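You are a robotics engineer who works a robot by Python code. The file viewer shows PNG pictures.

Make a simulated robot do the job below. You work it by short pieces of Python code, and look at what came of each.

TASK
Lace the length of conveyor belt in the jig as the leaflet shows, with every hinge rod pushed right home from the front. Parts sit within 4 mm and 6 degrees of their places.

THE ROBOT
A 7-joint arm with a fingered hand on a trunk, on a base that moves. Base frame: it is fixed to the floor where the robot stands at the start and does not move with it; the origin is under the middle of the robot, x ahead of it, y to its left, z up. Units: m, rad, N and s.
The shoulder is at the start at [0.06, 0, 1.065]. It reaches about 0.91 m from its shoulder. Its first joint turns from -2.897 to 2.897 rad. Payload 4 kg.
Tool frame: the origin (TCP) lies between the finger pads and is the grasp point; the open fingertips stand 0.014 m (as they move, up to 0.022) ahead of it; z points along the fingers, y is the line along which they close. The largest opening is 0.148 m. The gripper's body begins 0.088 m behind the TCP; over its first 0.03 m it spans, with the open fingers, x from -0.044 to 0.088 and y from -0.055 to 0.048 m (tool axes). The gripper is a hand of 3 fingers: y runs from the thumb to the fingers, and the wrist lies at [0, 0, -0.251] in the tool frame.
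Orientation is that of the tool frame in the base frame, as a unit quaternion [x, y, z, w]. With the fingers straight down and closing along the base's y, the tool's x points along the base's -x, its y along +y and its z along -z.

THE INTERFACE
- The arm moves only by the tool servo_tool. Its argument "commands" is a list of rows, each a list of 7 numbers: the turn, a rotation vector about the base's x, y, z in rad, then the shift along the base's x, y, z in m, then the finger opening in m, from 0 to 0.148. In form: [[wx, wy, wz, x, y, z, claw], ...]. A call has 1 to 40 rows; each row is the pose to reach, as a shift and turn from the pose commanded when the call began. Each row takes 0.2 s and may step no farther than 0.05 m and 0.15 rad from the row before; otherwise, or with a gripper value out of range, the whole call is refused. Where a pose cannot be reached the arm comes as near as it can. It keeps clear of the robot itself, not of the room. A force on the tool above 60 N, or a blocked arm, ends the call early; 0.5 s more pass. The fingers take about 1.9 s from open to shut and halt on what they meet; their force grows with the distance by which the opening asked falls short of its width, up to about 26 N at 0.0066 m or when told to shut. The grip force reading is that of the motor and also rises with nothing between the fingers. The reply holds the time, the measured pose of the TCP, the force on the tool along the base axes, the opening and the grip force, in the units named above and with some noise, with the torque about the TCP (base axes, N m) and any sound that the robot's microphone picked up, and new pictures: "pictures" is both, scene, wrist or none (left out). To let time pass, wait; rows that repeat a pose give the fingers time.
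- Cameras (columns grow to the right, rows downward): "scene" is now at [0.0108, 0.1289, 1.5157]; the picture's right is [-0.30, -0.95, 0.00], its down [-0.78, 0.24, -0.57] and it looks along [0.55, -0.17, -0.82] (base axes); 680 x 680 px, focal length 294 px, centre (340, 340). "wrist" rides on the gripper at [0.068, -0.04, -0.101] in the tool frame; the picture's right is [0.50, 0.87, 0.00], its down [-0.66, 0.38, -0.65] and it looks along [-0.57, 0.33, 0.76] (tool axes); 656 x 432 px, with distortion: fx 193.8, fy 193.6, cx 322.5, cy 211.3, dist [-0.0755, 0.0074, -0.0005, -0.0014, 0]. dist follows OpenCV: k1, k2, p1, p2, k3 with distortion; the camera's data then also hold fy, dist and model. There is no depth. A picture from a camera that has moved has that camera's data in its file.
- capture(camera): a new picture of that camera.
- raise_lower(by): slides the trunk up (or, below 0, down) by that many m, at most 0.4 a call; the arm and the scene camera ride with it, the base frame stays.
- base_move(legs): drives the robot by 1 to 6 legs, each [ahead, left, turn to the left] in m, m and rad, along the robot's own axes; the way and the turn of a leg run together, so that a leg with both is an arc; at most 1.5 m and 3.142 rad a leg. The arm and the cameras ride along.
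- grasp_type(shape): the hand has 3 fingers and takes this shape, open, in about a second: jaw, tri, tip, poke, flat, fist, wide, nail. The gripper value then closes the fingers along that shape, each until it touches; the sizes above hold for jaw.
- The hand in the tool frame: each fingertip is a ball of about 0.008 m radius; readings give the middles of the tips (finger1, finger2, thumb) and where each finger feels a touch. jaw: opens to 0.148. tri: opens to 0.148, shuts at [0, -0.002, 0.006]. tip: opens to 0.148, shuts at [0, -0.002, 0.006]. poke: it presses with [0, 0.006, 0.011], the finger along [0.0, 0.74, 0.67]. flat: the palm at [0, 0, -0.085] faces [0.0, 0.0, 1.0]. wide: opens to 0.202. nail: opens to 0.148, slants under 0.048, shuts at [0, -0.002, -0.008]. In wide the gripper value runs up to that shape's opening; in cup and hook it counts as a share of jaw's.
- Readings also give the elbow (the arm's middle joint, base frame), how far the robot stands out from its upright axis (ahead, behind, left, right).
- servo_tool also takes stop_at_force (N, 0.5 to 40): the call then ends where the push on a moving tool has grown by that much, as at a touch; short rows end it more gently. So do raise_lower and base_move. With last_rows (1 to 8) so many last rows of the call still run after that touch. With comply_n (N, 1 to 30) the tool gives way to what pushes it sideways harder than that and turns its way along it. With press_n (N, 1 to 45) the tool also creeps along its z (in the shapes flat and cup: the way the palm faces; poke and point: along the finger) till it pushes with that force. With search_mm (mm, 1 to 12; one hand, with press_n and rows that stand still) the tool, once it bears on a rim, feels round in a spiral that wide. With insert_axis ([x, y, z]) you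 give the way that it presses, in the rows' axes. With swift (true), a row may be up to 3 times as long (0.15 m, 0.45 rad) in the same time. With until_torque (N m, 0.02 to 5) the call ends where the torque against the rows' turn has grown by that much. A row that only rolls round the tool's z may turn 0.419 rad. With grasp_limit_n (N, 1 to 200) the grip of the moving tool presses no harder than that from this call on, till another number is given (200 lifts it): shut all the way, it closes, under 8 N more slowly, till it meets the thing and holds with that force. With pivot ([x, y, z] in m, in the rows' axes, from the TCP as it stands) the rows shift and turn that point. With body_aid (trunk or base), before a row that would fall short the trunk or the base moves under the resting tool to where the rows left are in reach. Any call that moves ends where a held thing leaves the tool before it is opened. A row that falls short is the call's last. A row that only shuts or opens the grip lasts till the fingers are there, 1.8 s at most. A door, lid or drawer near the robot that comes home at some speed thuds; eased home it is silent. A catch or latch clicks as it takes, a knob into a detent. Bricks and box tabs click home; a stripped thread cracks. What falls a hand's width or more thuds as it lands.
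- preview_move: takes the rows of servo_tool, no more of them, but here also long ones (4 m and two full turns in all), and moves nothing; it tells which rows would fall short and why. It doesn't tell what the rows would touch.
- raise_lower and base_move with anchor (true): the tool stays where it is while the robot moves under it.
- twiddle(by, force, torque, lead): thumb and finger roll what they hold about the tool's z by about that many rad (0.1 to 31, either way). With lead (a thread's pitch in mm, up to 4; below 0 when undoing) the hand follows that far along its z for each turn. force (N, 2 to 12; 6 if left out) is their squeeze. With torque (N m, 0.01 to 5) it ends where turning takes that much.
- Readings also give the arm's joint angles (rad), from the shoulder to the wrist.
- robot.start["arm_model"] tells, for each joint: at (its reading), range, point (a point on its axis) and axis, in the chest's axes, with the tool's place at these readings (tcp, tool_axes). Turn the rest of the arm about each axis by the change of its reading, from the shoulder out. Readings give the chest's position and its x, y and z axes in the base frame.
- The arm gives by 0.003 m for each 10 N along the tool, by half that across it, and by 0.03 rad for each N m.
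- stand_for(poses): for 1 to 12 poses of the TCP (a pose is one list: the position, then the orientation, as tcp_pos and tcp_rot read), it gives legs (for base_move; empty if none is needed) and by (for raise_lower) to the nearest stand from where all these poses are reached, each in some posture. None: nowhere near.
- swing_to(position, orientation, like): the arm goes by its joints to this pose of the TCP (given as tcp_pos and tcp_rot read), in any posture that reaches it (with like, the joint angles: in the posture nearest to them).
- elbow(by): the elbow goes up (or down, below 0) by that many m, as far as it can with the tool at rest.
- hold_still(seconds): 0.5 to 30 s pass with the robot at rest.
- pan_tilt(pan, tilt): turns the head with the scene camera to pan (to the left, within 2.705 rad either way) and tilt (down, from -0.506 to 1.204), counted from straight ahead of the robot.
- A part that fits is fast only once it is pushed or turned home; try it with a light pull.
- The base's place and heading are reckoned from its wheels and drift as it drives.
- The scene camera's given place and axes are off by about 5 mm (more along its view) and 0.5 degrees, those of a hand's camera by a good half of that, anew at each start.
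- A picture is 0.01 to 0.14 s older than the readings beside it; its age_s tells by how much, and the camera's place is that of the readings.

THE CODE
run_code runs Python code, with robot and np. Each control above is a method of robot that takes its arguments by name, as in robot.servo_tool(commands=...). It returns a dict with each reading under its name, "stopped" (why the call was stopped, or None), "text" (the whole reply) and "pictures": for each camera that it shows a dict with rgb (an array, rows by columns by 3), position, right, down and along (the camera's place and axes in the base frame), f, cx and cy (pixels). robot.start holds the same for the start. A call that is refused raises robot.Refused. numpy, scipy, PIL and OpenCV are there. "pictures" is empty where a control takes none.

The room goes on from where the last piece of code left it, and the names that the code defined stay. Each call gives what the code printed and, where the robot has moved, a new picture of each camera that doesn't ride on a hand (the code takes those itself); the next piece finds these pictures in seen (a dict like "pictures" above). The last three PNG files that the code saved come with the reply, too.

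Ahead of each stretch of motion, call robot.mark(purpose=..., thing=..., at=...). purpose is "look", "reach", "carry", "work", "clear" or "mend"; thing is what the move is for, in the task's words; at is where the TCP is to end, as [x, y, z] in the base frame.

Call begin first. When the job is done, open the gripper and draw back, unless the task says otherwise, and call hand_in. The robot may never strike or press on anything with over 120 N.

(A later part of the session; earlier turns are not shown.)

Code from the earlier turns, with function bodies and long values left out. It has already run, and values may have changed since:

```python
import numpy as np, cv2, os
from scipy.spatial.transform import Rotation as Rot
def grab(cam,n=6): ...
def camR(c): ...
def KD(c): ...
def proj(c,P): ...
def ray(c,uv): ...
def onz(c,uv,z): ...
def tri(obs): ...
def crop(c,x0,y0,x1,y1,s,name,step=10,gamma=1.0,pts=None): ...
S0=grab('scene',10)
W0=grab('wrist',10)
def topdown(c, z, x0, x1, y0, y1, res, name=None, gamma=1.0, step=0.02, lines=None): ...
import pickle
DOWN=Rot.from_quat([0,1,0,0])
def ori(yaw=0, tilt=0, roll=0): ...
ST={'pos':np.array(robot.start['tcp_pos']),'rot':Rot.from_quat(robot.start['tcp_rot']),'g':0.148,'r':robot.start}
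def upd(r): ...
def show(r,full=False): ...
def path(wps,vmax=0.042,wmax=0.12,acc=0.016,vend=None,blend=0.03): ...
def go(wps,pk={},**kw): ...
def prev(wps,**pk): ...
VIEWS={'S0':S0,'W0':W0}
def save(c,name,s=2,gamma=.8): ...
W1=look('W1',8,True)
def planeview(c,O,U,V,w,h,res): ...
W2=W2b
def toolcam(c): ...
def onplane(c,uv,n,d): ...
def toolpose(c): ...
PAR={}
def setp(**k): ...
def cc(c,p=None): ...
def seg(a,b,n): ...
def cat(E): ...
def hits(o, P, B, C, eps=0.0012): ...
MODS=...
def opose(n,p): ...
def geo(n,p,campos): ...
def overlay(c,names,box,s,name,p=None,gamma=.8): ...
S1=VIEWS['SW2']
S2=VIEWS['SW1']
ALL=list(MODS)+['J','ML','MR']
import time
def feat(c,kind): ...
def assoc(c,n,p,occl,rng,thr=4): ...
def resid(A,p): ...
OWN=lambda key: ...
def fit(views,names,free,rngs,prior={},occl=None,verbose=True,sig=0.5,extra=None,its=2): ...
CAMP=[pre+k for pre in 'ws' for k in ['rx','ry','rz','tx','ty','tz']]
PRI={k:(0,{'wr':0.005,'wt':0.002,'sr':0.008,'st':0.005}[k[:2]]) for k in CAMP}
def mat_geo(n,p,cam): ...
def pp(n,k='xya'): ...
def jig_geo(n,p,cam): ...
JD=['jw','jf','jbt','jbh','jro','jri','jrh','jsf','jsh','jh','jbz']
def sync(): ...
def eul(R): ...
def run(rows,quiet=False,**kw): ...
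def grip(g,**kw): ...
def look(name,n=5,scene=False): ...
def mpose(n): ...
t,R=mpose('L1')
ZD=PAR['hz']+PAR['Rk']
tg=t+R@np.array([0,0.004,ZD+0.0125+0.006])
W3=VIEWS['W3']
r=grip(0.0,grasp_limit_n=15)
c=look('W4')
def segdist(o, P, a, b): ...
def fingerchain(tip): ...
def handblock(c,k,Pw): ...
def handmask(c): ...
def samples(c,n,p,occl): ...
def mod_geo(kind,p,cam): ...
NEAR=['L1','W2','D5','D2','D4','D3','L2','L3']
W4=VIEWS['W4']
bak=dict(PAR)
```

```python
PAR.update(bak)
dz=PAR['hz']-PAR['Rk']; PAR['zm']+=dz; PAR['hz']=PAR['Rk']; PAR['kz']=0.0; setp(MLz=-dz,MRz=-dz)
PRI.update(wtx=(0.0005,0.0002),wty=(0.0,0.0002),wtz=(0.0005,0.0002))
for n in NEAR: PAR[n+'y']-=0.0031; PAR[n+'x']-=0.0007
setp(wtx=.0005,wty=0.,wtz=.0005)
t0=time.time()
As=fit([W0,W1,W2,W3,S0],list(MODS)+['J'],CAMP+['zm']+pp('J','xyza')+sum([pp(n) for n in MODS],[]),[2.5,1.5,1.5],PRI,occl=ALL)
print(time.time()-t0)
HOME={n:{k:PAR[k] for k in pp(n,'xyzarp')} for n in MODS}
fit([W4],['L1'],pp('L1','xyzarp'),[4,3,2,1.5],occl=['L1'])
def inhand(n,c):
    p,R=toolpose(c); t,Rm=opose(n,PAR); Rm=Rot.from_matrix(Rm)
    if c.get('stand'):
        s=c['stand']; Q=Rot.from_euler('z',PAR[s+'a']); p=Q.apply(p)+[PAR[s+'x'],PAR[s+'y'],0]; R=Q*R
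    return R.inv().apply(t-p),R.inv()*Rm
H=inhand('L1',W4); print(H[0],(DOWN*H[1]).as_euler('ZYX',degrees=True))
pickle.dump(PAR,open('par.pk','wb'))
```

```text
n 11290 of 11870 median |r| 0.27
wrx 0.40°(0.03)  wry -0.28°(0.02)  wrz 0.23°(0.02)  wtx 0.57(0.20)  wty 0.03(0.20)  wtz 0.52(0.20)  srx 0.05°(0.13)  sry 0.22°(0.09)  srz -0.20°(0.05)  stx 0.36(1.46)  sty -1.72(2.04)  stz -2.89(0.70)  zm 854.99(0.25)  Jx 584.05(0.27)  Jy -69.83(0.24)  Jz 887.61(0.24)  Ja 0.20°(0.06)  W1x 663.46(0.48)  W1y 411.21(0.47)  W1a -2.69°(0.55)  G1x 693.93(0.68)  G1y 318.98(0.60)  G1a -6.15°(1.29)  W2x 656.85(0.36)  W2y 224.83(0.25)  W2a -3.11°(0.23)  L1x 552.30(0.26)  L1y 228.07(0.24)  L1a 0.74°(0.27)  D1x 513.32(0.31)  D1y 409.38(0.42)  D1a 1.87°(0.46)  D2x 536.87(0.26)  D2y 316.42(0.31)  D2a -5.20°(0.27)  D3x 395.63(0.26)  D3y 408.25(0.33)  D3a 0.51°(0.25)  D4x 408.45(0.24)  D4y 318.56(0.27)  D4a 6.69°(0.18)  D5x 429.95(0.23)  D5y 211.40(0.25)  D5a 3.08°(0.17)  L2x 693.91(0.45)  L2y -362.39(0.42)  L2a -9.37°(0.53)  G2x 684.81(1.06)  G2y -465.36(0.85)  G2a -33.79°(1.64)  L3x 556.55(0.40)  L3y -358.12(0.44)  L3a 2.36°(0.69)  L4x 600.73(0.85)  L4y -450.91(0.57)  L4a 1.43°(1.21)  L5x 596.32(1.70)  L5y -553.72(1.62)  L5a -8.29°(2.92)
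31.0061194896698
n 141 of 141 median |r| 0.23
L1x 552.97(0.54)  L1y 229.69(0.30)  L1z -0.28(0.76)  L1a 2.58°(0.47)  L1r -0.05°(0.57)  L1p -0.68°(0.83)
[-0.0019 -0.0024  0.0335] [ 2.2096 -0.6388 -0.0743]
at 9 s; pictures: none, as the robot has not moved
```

```python
def slot(row,xoff,dz=0):
    t,R=opose('J',PAR); return t+R@np.array([xoff,(4-row)*PAR['P'],dz]),Rot.from_matrix(R)
def to_odo(p,R):
    s=ST.get('stand')
    if not s: return p,R
    Q=Rot.from_euler('z',PAR[s+'a']); return Q.inv().apply(p-np.array([PAR[s+'x'],PAR[s+'y'],0])),Q.inv()*R
def from_odo(p,R):
    s=ST.get('stand')
    if not s: return p,R
    Q=Rot.from_euler('z',PAR[s+'a']); return Q.apply(p)+np.array([PAR[s+'x'],PAR[s+'y'],0]),Q*R
def tool_for(t,Rm,H):
    R=Rm*H[1].inv(); return to_odo(t-R.apply(H[0]),R)
def set_from_hand(n,H):
    p,R=from_odo(ST['pos'],ST['rot']); t=p+R.apply(H[0]); e=(R*H[1]).as_euler('ZYX')
    setp(**{n+'x':t[0],n+'y':t[1],n+'z':t[2]-PAR['zm'],n+'a':e[0],n+'p':e[1],n+'r':e[2]})
def injig(n):
    t,R=opose('J',PAR); tm,Rm=opose(n,PAR); d=R.T@(tm-t); row=int(round(4-d[1]/PAR['P']))
    e=Rot.from_matrix(R.T@Rm).as_euler('ZYX',degrees=True)
    return 'row %d x %.2f dy %.2f z %.2f yaw %.2f pitch %.2f roll %.2f'%(row,d[0]*1e3,(d[1]-(4-row)*PAR['P'])*1e3,d[2]*1e3,*e)
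p,R=tool_for(*slot(1,0.0508,0.016),H); print(p,eul(R))
robot.mark(purpose='carry',thing='short light-blue module to the back of row 1',at=(p-[0,0,0.016]).tolist())
p0=ST['pos']
r=go([(p0+[0,-0.005,0.05],None),((0.575,0.16,0.962),None),(p+[0,0,0.02],R),(p,R)],pk=dict(vmax=0.035,acc=0.012))
c=look('W5'); set_from_hand('L1',H); print(injig('L1'))
fit([c],['L1'],pp('L1','xyzarp'),[3,2,1.5],occl=['L1']); print(injig('L1'))
bak=dict(PAR); fit([c],['J'],pp('J','xya'),[2,1.5],occl=['J','L1']); print(injig('L1'))
overlay(c,['L1','J'],(150,0,500,300),4.4,'a.png'); PAR.update(bak)
```

```text
[0.6328 0.0852 0.9371] [-2.0076  0.0496 -0.6412]
t 11.7 pos [0.6321 0.0841 0.937 ] ypr [-1.69  0.06 -0.35] err [-0.7 -0.2 -1.5] F [0.4, -0.2, -1.0] T [0.02, 0.0, -0.01] w 0.0055 gf 15.2 stop None
   | touch: [[0.0053, 0.0015, 0.0052], [-0.0042, 0.0016, 0.0047], [-0.0001, -0.0056, 0.0059]]
row 1 x 50.27 dy -1.09 z 15.95 yaw 0.32 pitch -0.29 roll -0.00
n 135 of 137 median |r| 0.29
L1x 633.36(0.57)  L1y 82.87(0.32)  L1z 49.86(0.96)  L1a -0.36°(0.56)  L1r 2.68°(0.73)  L1p -0.04°(0.95)
row 1 x 49.85 dy 0.12 z 17.24 yaw -0.56 pitch -0.04 roll 2.68
n 200 of 208 median |r| 0.27
Jx 582.86(0.23)  Jy -70.56(0.11)  Ja 0.22°(0.15)
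row 1 x 51.10 dy 0.83 z 17.24 yaw -0.58 pitch -0.04 roll 2.68
at 12 s; pictures: scene, a.png
```

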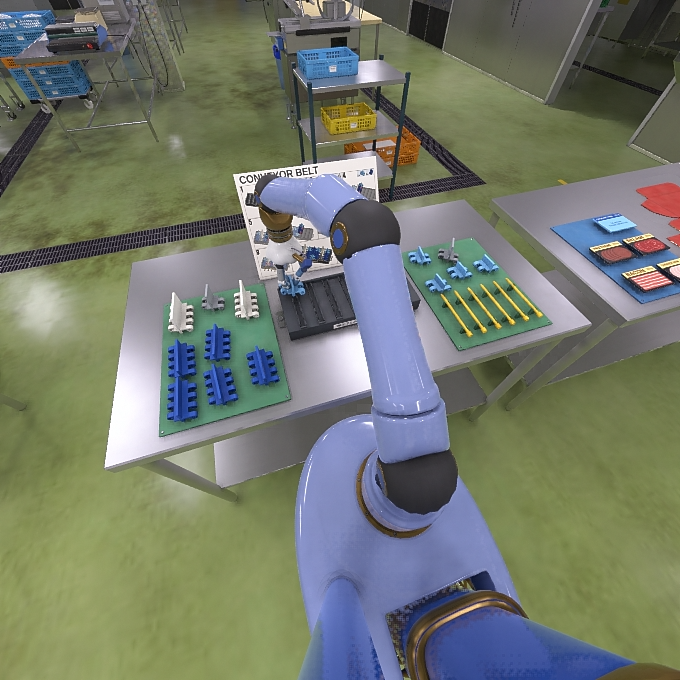

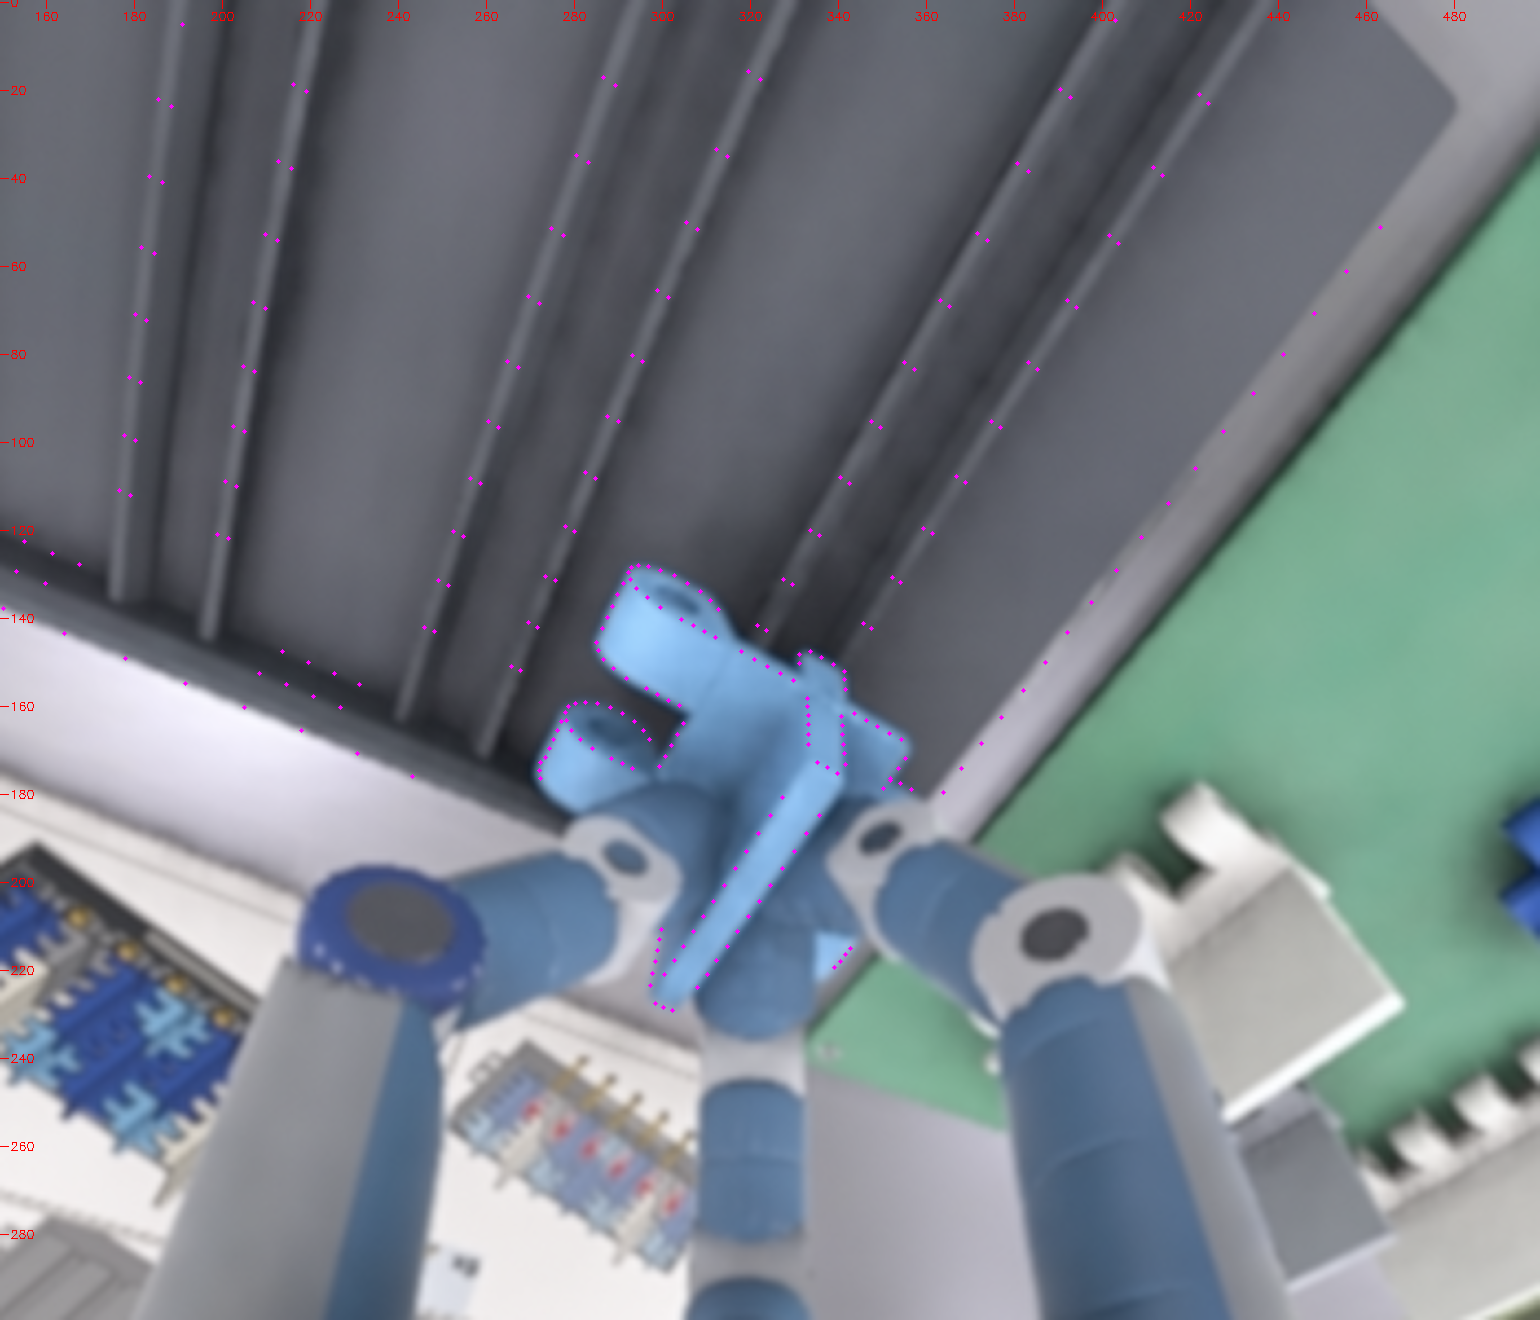

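```python
W5=VIEWS['W5']; 
for c in (W0,W1,W2,W3,W4,S0,S1,S2): c['skip']=['L1']
As=fit([W1,W2,W5,W3],['J'],pp('J','xyza')+JD,[2.5,2,1.5,1.5],PRI,occl=['J','L1'])
print(injig('L1'))
overlay(W5,['L1','J'],(120,90,300,200),8,'a.png',gamma=.6)
a=topdown(cc(W5),PAR['Jz']+PAR['jrh'],0.52,0.69,-0.04,0.14,0.00015,'b.png',gamma=.6,step=0.01)
```

```text
n 1018 of 1032 median |r| 0.53
Jx 583.25(0.38)  Jy -70.23(0.09)  Jz 887.27(0.28)  Ja 0.09°(0.07)  jw 195.18(0.18)  jf 84.34(0.44)  jbt 6.17(0.81)  jbh 12.56(0.74)  jro 8.79(0.10)  jri 7.09(0.10)  jrh 6.80(0.28)  jsf 79.80(0.45)  jsh 9.40(0.97)  jh 38.05(1.98)  jbz 9.93(0.43)
row 1 x 50.35 dy 0.62 z 17.58 yaw -0.45 pitch -0.04 roll 2.68
at 12 s; pictures: a.png, b.png
```

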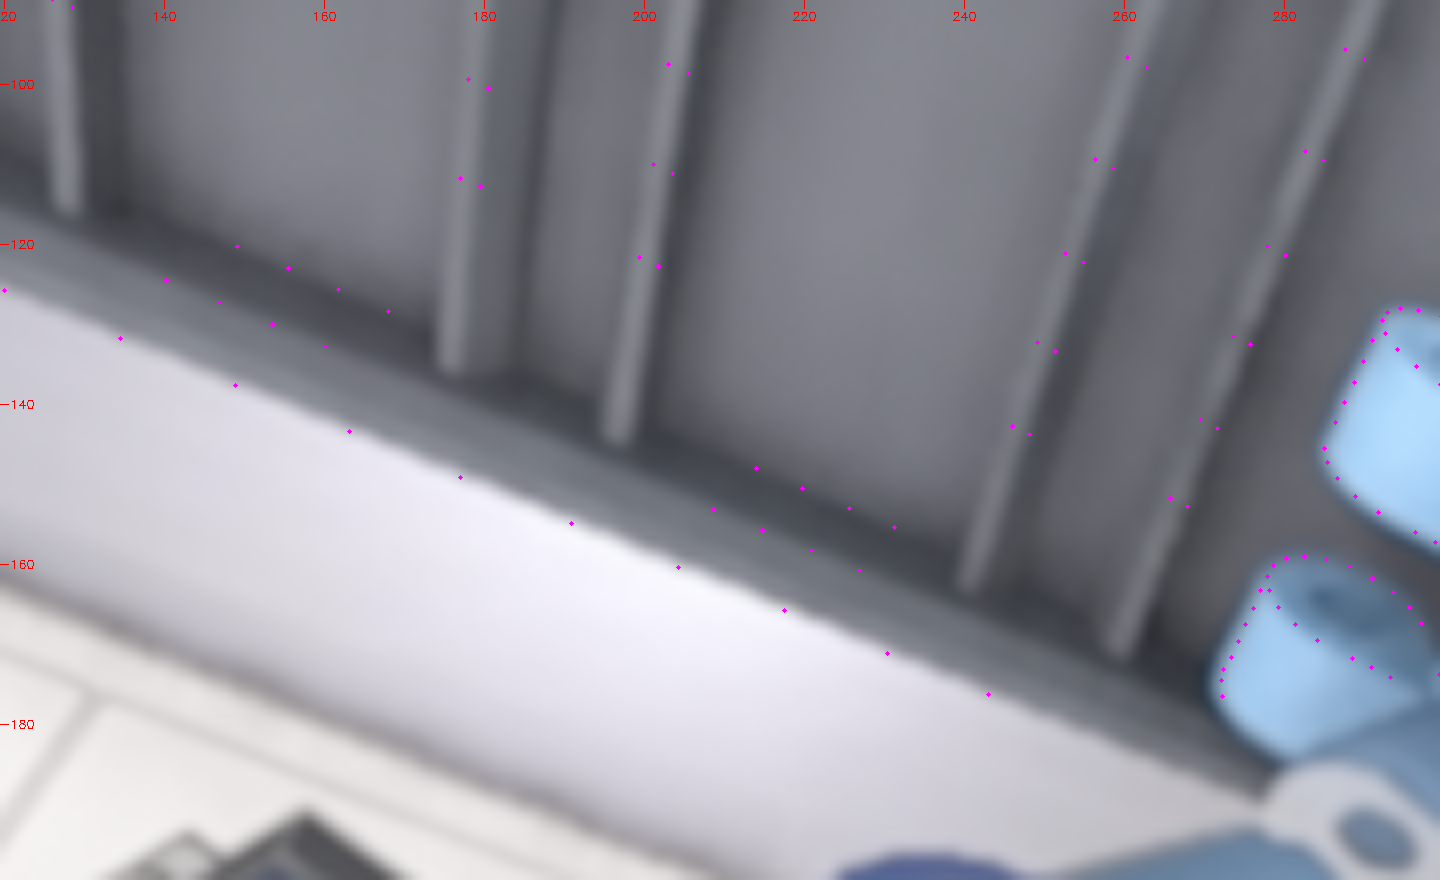

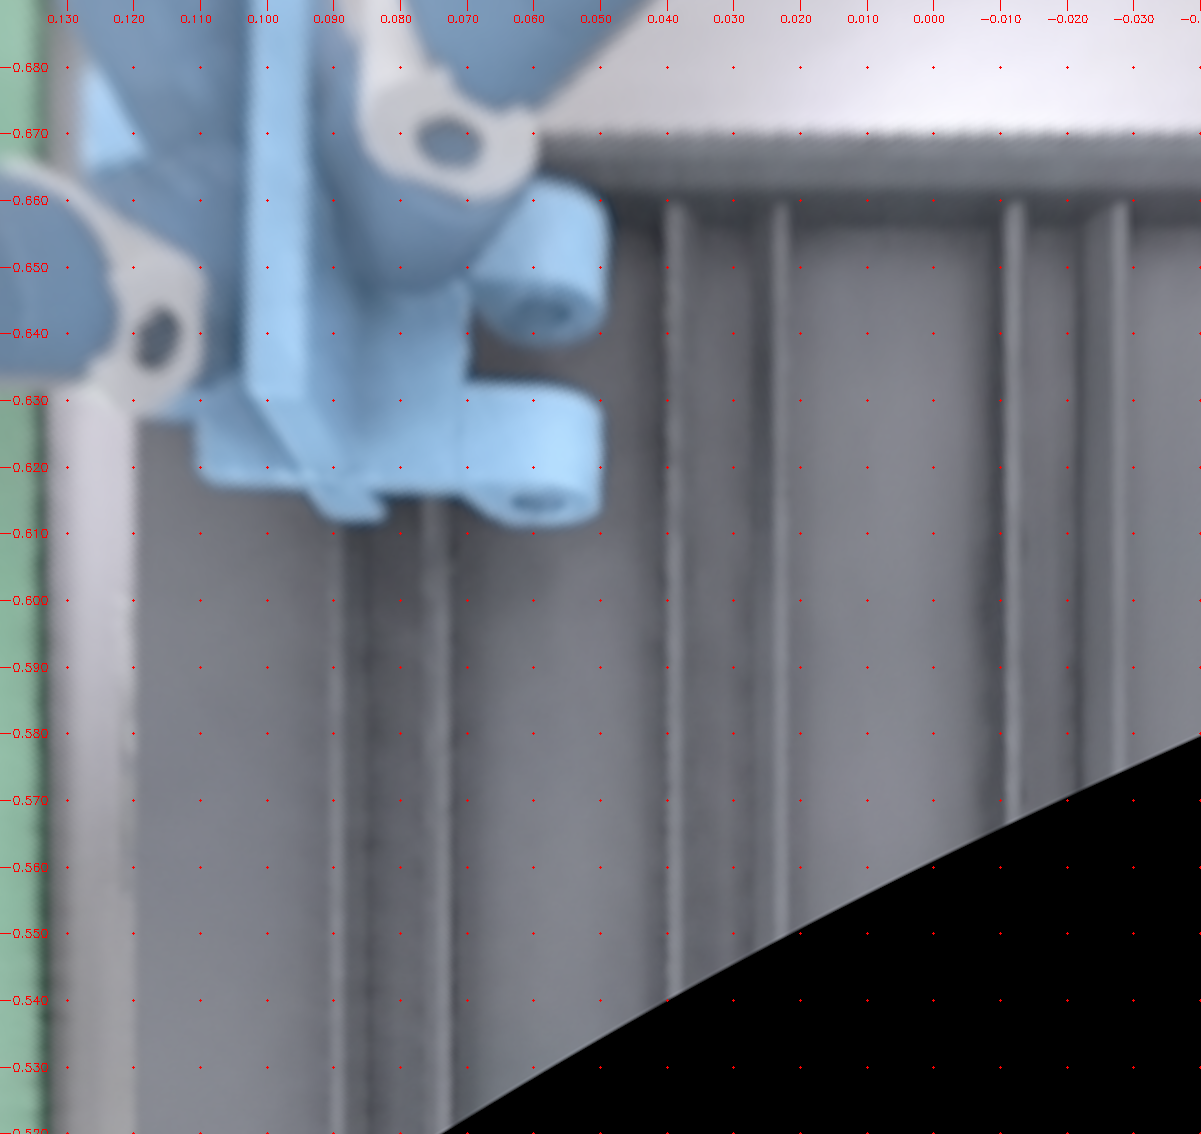

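```python
PAR['Jy']=-0.0705; PAR['Ja']=np.radians(0.2); PAR['Jx']=0.5832
H=inhand('L1',W5); print(H[0],(DOWN*H[1]).as_euler('ZYX',degrees=True))
def rows_to(poses,g):
    return [[*(R*ST['rot'].inv()).as_rotvec(),*(p-ST['pos']),g] for p,R in poses]
def lower(row,xoff,H,zs,dy=0,**kw):
    poses=[]
    for z in zs:
        t,Rm=slot(row,xoff,z); poses.append(tool_for(t+[0,dy,0],Rm,H))
    return run(rows_to(poses,ST['g']),**kw)
robot.mark(purpose='carry',thing='short light-blue module to the back of row 1',at=tool_for(*slot(1,0.0508,0),H)[0].tolist())
r=lower(1,0.0508,H,[0.014,0.010,0.007,0.0045,0.0025,0.001,-0.0003,-0.0015],stop_at_force=4)
c=look('W6'); set_from_hand('L1',H); print(injig('L1'))
fit([c],['L1'],pp('L1','xyzarp'),[3,2,1.5],occl=['L1','J']); print(injig('L1'))
overlay(c,['L1','J'],(200,60,450,260),6,'a.png')
```

```text
[-0.0015 -0.0012  0.0322] [ 1.3298 -0.3888  2.6173]
t 14.0 pos [0.6326 0.0842 0.9203] ypr [-1.48 -2.75 -0.26] err [0. 0. 0.] F [-1.0, -0.2, 1.3] T [0.01, 0.04, 0.0] w 0.0054 gf 14.9 stop stopped in row 8: the force on the tool changed by as much as was asked; the commanded pose now lies on the row's line, as far along as the tool got
   | touch: [[0.0049, 0.0007, 0.0068], [-0.005, 0.0014, 0.006], [-0.0001, -0.0055, 0.0059]]
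   | stopped in row 8: the force on the tool changed by as much as was asked; the commanded pose now lies on the row's line, as far along as the tool got
row 1 x 51.19 dy -0.65 z 0.94 yaw -0.35 pitch -0.06 roll -0.12
n 134 of 137 median |r| 0.22
L1x 633.93(0.55)  L1y 80.85(0.29)  L1z 33.05(0.92)  L1a 0.48°(0.52)  L1r -0.14°(0.67)  L1p -0.28°(0.91)
row 1 x 51.26 dy -1.23 z 0.77 yaw 0.28 pitch -0.28 roll -0.14
at 14 s; pictures: scene, a.png
```

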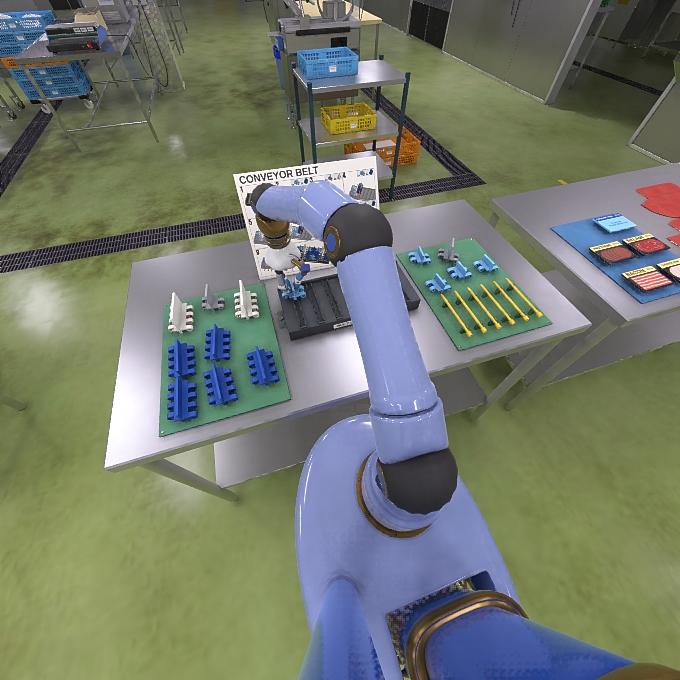

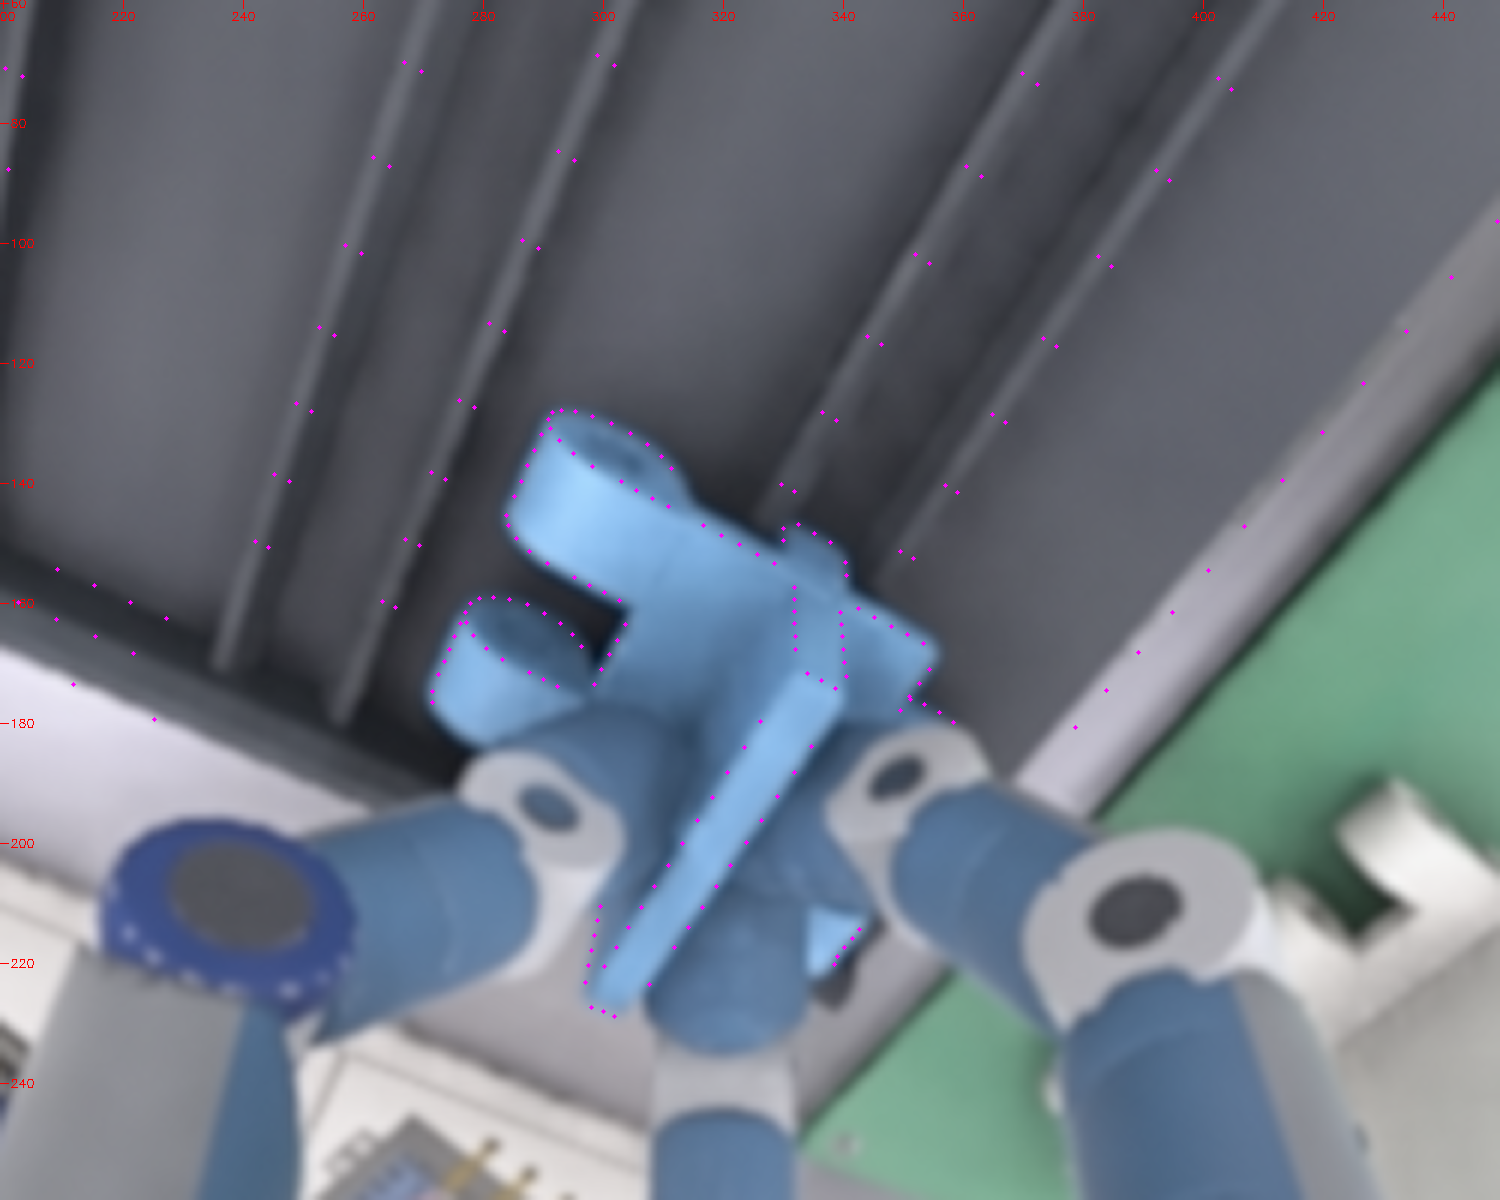

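```python
PLACED=['L1']
def grasp_pose(n,tilt=0,h=None,dx=0):
    t,R=opose(n,PAR); zd=2*PAR['Rk']; h=h or (0.035 if n[0] in 'WG' else 0.0125)
    Rt=ori(np.degrees(PAR[n+'a']),tilt)
    ball=t+R@np.array([dx,0.0025,zd+h]); return to_odo(ball-Rt.apply([0,0,0.006]),Rt)
def release_rows(g=0.034):
    return [[0,0,0,0,0,0,g]]
def reach(n,thing,tilt=0,zc=0.965,via=[],rel=True,stopabove=0.0,prv=False,**kw):
    p,R=grasp_pose(n,tilt,**kw); p0=ST['pos'].copy(); g0=ST['g']; ST['g']=0.034
    zc=max(zc,p[2]+0.045)
    wps=[((p0[0],p0[1],max(zc,p0[2]+0.035)),None)]+via+[((p[0],p[1],zc),R,0.04),(p+[0,0,stopabove],R)]
    rows=path(wps,vmax=0.04,acc=0.013,blend=0.03); ST['g']=g0
    if prv: print(len(rows),robot.preview_move(commands=rows)['text']); return
    if rel:
        robot.mark(purpose='clear',thing='placed module',at=p0.tolist())
        robot.servo_tool(commands=release_rows())
    robot.mark(purpose='reach',thing=thing,at=p.tolist())
    r=run(rows); print('miss',np.round((ST['pos']-p)*1e3,1),np.round(eul(ST['rot'])-eul(R),2)); return r
reach('D1','',prv=True)
r=reach('D1','long dark-blue module for row 1')
c=look('W7',scene=True); overlay(c,['D1','W1','D2','D3'],(150,0,500,340),4,'a.png')
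overlay(VIEWS['SW7'],['L1'],(265,260,335,330),12,'b.png')
```

```text
15 every row is in reach
fingertips at the last pose, as now bent (base frame): [[0.506, 0.417, 0.885], [0.519, 0.417, 0.886], [0.514, 0.401, 0.884]]
t 18.8 pos [0.5134 0.4117 0.8915] ypr [ 2.15 -0.2   0.18] err [ 0.1 -0.2  2.7] F [-0.3, 0.5, 0.3] T [-0.03, 0.02, -0.03] w 0.0398 gf 0.0 stop None
miss [ 0.1 -0.2  2.7] [ 0.28 -0.2   0.18]
at 19 s; pictures: scene, a.png, b.png
```

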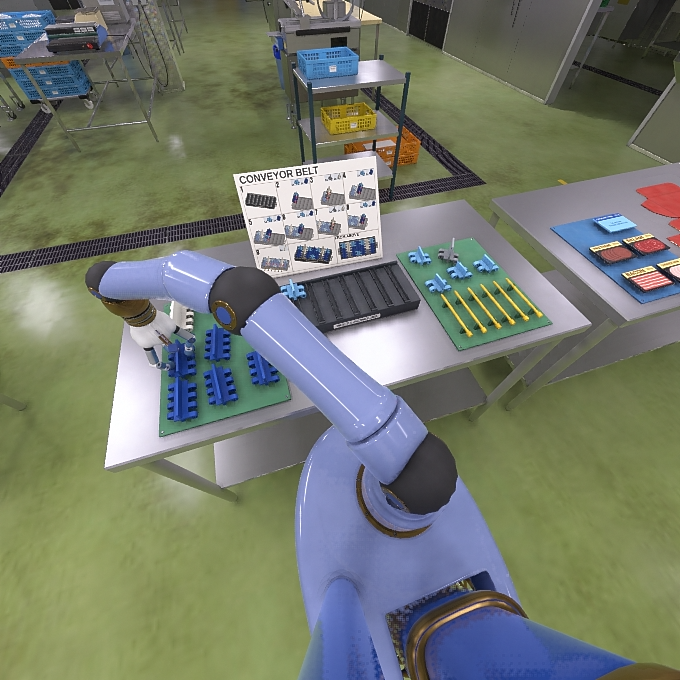

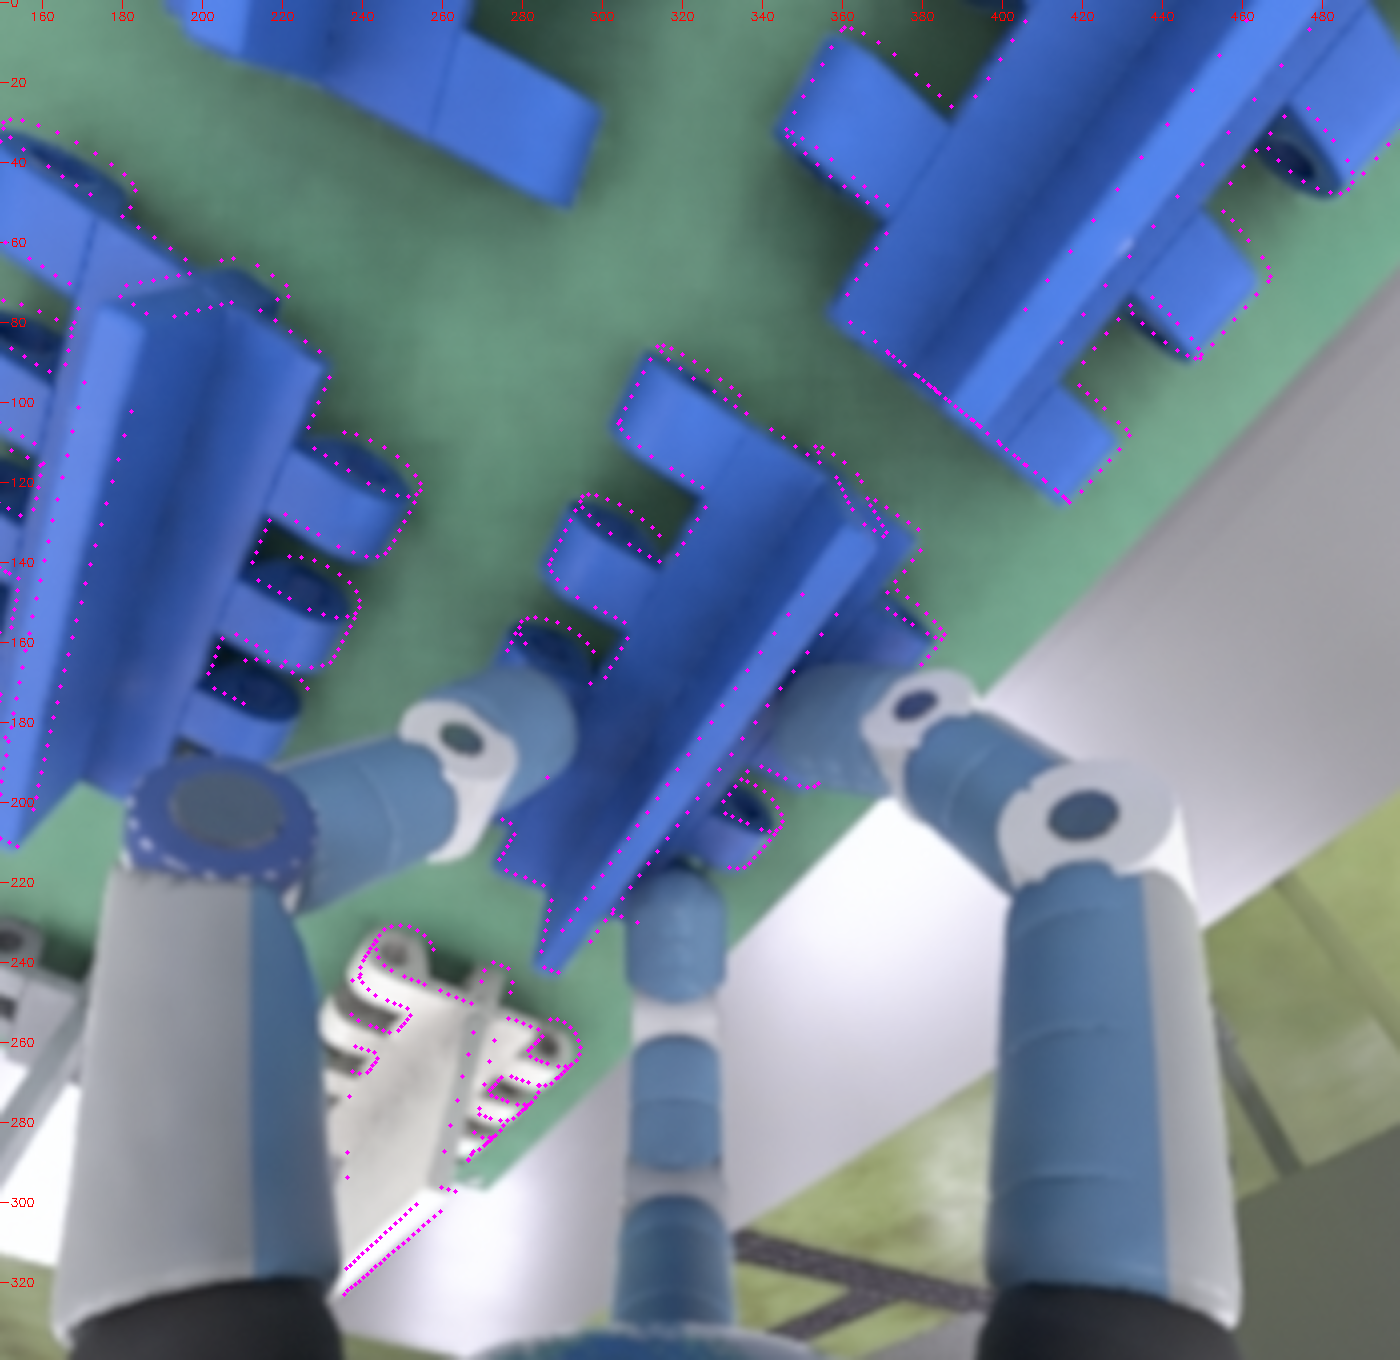

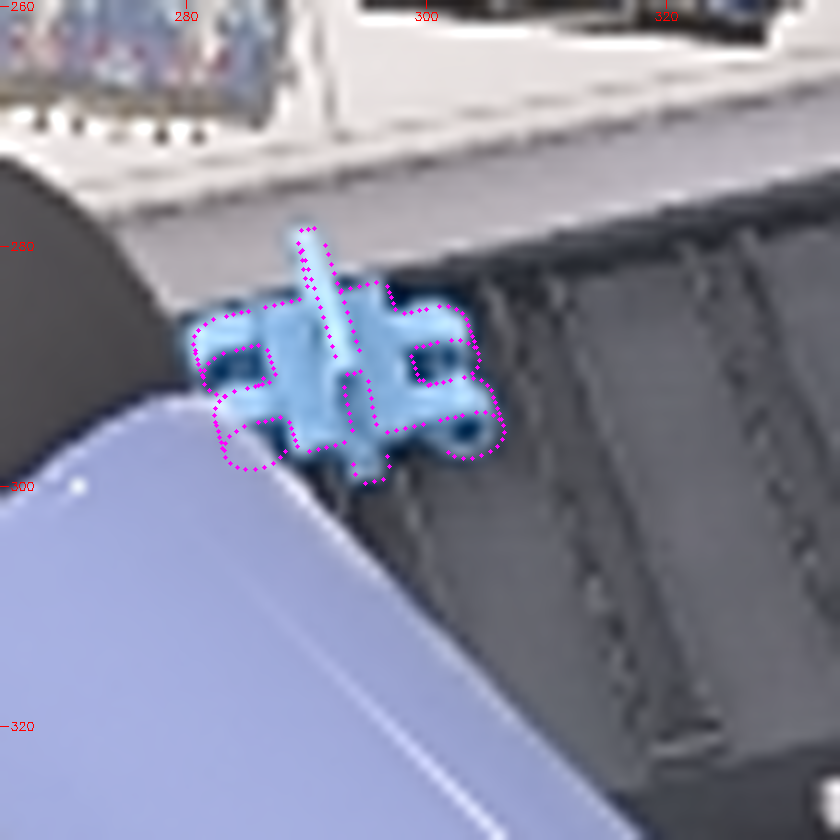

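```python
W7=VIEWS['W7']; W7b=look('W7b'); print(np.abs(W7b['rgb']-W7['rgb']).mean(),W7b['position']-W7['position'],W7b['age_s'])
bak=dict(PAR)
for n in ['D1','D2','D3']:
    fit([W7b],[n],pp(n,'xyza'),[4,3,2,1.5],occl=ALL,verbose=False); print(n,[round((PAR[k]-bak[k])*1e3,2) for k in pp(n,'xyz')],np.degrees(PAR[n+'a']-bak[n+'a']))
PAR.update(bak)
```

```text
1.290855 [0. 0. 0.] 0.089
D1 [np.float64(1.1), np.float64(-1.13), np.float64(0.74)] 0.05247126291849626
D2 [np.float64(1.43), np.float64(-1.05), np.float64(0.66)] -0.27818513754206353
D3 [np.float64(1.36), np.float64(-0.75), np.float64(-0.11)] -0.044229761121084454
at 19 s; pictures: none, as the robot has not moved
```

```python
def take(n,c,tilt=0,g=0.006,lim=15,occl=None,**kw):
    fit([c],[n],pp(n,'xya'),[4,3,2,1.5],occl=occl or [n],verbose=False)
    p,R=grasp_pose(n,tilt,**kw); print('corr',np.round((p-ST['pos'])*1e3,1),np.round(eul(R)-eul(ST['rot']),2))
    robot.mark(purpose='reach',thing='module: close on its rib',at=p.tolist())
    a=rows_to([(p,R)],0.028)[0]; b=a[:6]+[g]
    r=run([a,b],grasp_limit_n=lim); print(r['fingertips'])
    c=look('G'+n); fit([c],[n],pp(n,'xyzarp'),[4,3,2,1.5],occl=[n]); H=inhand(n,c)
    print('H',H[0],(ori(0,tilt)*H[1]).as_euler('ZYX',degrees=True)); overlay(c,[n],(220,60,440,300),5,'a.png'); return H
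H=take('D1',W7b)
```

```text
corr [ 1.3 -0.7 -2.7] [-0.25  0.2  -0.18]
t 20.5 pos [0.5155 0.4126 0.8883] ypr [ 2.09  0.09 -0.35] err [0.9 1.4 2.1] F [0.6, 0.3, 0.1] T [-0.02, 0.01, 0.0] w 0.0113 gf 14.6 stop None
   | touch: [[0.0028, 0.0024, 0.0026], [-0.0029, 0.0014, 0.0027], [0.0, -0.0068, 0.0053]]
[[0.0066, 0.0048, 0.0026], [-0.0062, 0.0052, 0.0034], [0.0, -0.0119, 0.0054]]
n 226 of 233 median |r| 0.21
D1x 515.88(0.29)  D1y 409.80(0.25)  D1z 0.09(0.55)  D1a 2.11°(0.25)  D1r 0.28°(0.55)  D1p -0.72°(0.56)
H [-0.0005 -0.0029  0.0332] [ 0.0187 -1.0664  0.187 ]
at 20 s; pictures: scene, a.png
```

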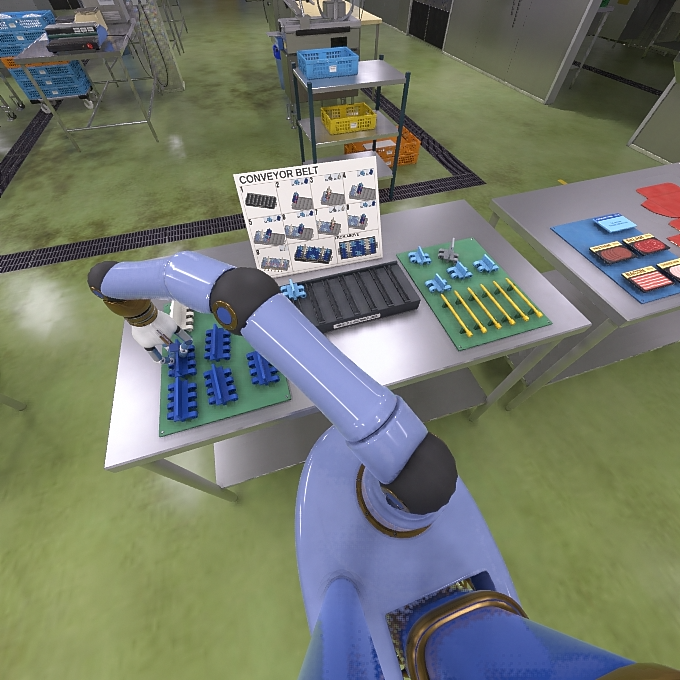

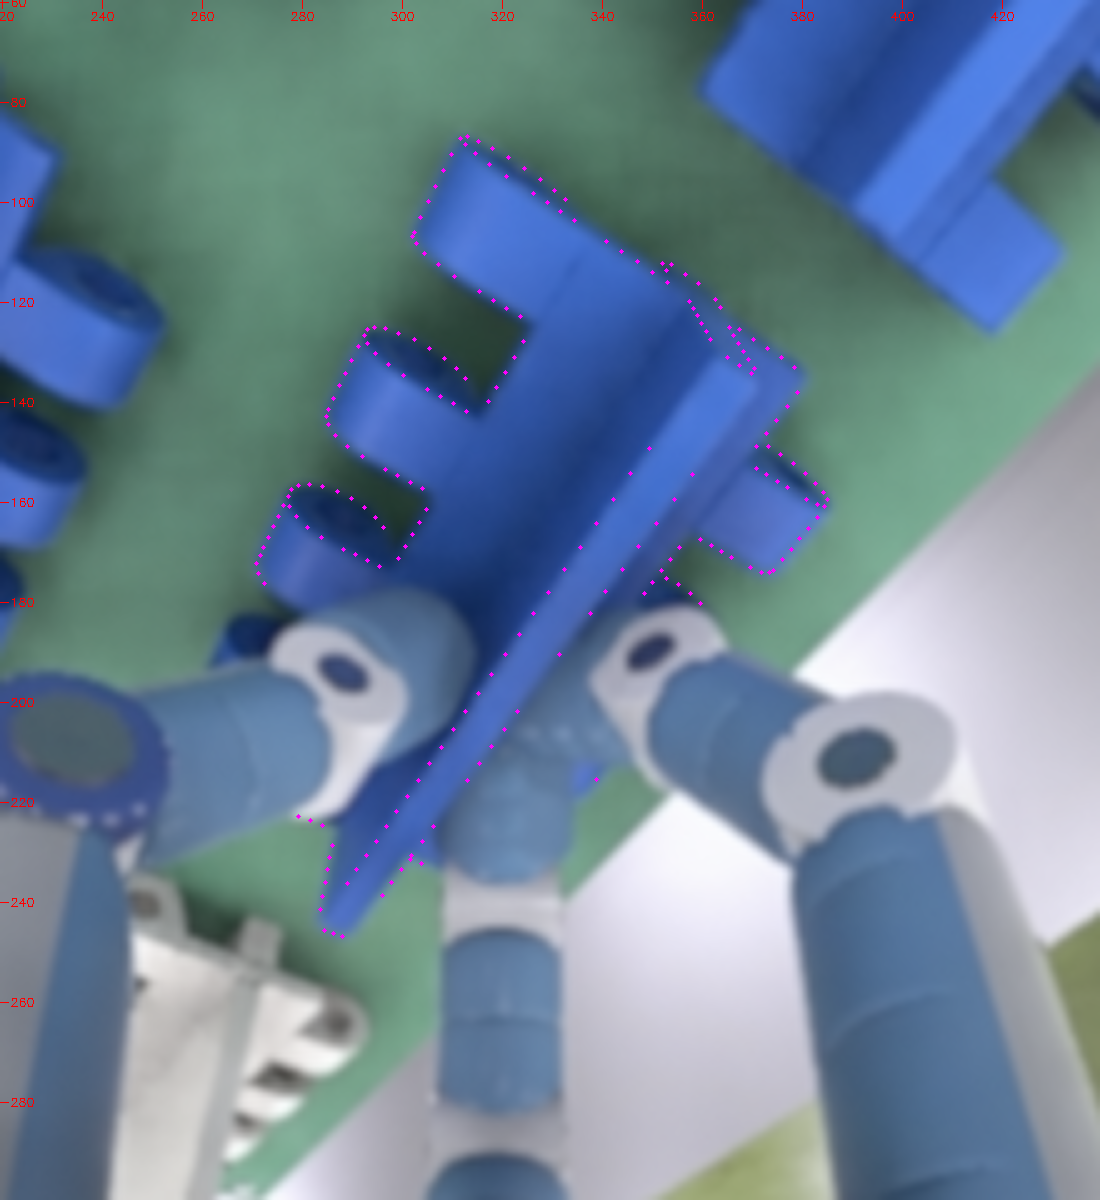

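```python
def carry(n,H,row,xoff,thing,zc=0.975,hz=0.020,dx=0.0,via=[],prv=False):
    p,R=tool_for(*slot(row,xoff+dx,hz),H); p0=ST['pos'].copy()
    wps=[((p0[0],p0[1],zc),None)]+via+[((p[0],p[1],max(zc,p[2]+0.02)),R),(p,R)]
    rows=path(wps,vmax=0.038,acc=0.012,blend=0.035,vend=0.003)
    if prv: print(len(rows),robot.preview_move(commands=rows)['text']); return
    robot.mark(purpose='carry',thing=thing,at=(p-[0,0,hz]).tolist())
    return run(rows)
def measure(n,H,tag='',box=(150,20,500,300),s=4.4,near=None,jig=True):
    c=look('H'+n+tag); set_from_hand(n,H); print('pred',injig(n))
    occ=['J',n]+PLACED
    fit([c],[n],pp(n,'xyzarp'),[4,3,2,1.5],occl=occ,verbose=False); print('seen',injig(n)); H2=inhand(n,c)
    bak=dict(PAR)
    if jig:
        fit([c],['J'],pp('J','xya'),[2,1.5],occl=occ,prior={'Ja':(PAR['Ja'],0.002),'Jx':(PAR['Jx'],0.001)}); 
    for m in near or []:
        fit([c],[m],pp(m,'xya'),[3,2,1.5],occl=occ,verbose=False,prior={m+'a':(PAR[m+'a'],0.02)}); print(m,injig(m),'abs x %.2f y %.2f'%(PAR[m+'x']*1e3,PAR[m+'y']*1e3))
    print(n,injig(n),'abs x %.2f y %.2f'%(PAR[n+'x']*1e3,PAR[n+'y']*1e3))
    overlay(c,['J',n]+list(near or []),box,s,'a.png'); loc=dict(PAR); PAR.update({k:bak[k] for k in pp('J','xya')})
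    return H2,loc
PAR['Jz']=0.8878
r=carry('D1',H,1,-0.0254,'long dark-blue module to the front of row 1',dx=-0.004,zc=0.972)
H,loc=measure('D1',H,near=['L1'])
```

```text
t 24.0 pos [0.5533 0.0825 0.9406] ypr [ 0.03 -0.28 -1.14] err [ 0.9 -0.8  1.8] F [0.1, 0.0, -1.3] T [-0.03, 0.03, -0.05] w 0.0114 gf 14.8 stop None
   | touch: [-, -, [-0.0004, -0.0068, 0.0054]]
pred row 1 x -29.47 dy -2.29 z 19.62 yaw -0.16 pitch 0.08 roll -0.09
seen row 1 x -29.29 dy -1.33 z 19.76 yaw 0.16 pitch -0.36 roll 2.29
n 280 of 301 median |r| 0.46
Jx 583.09(0.27)  Jy -70.29(0.11)  Ja 0.11°(0.09)
L1 row 1 x 51.53 dy -1.03 z 0.24 yaw 0.19 pitch -0.28 roll -0.14 abs x 634.32 y 81.18
D1 row 1 x -29.41 dy -1.58 z 19.76 yaw 0.25 pitch -0.36 roll 2.29 abs x 553.38 y 80.47
at 24 s; pictures: scene, a.png
```

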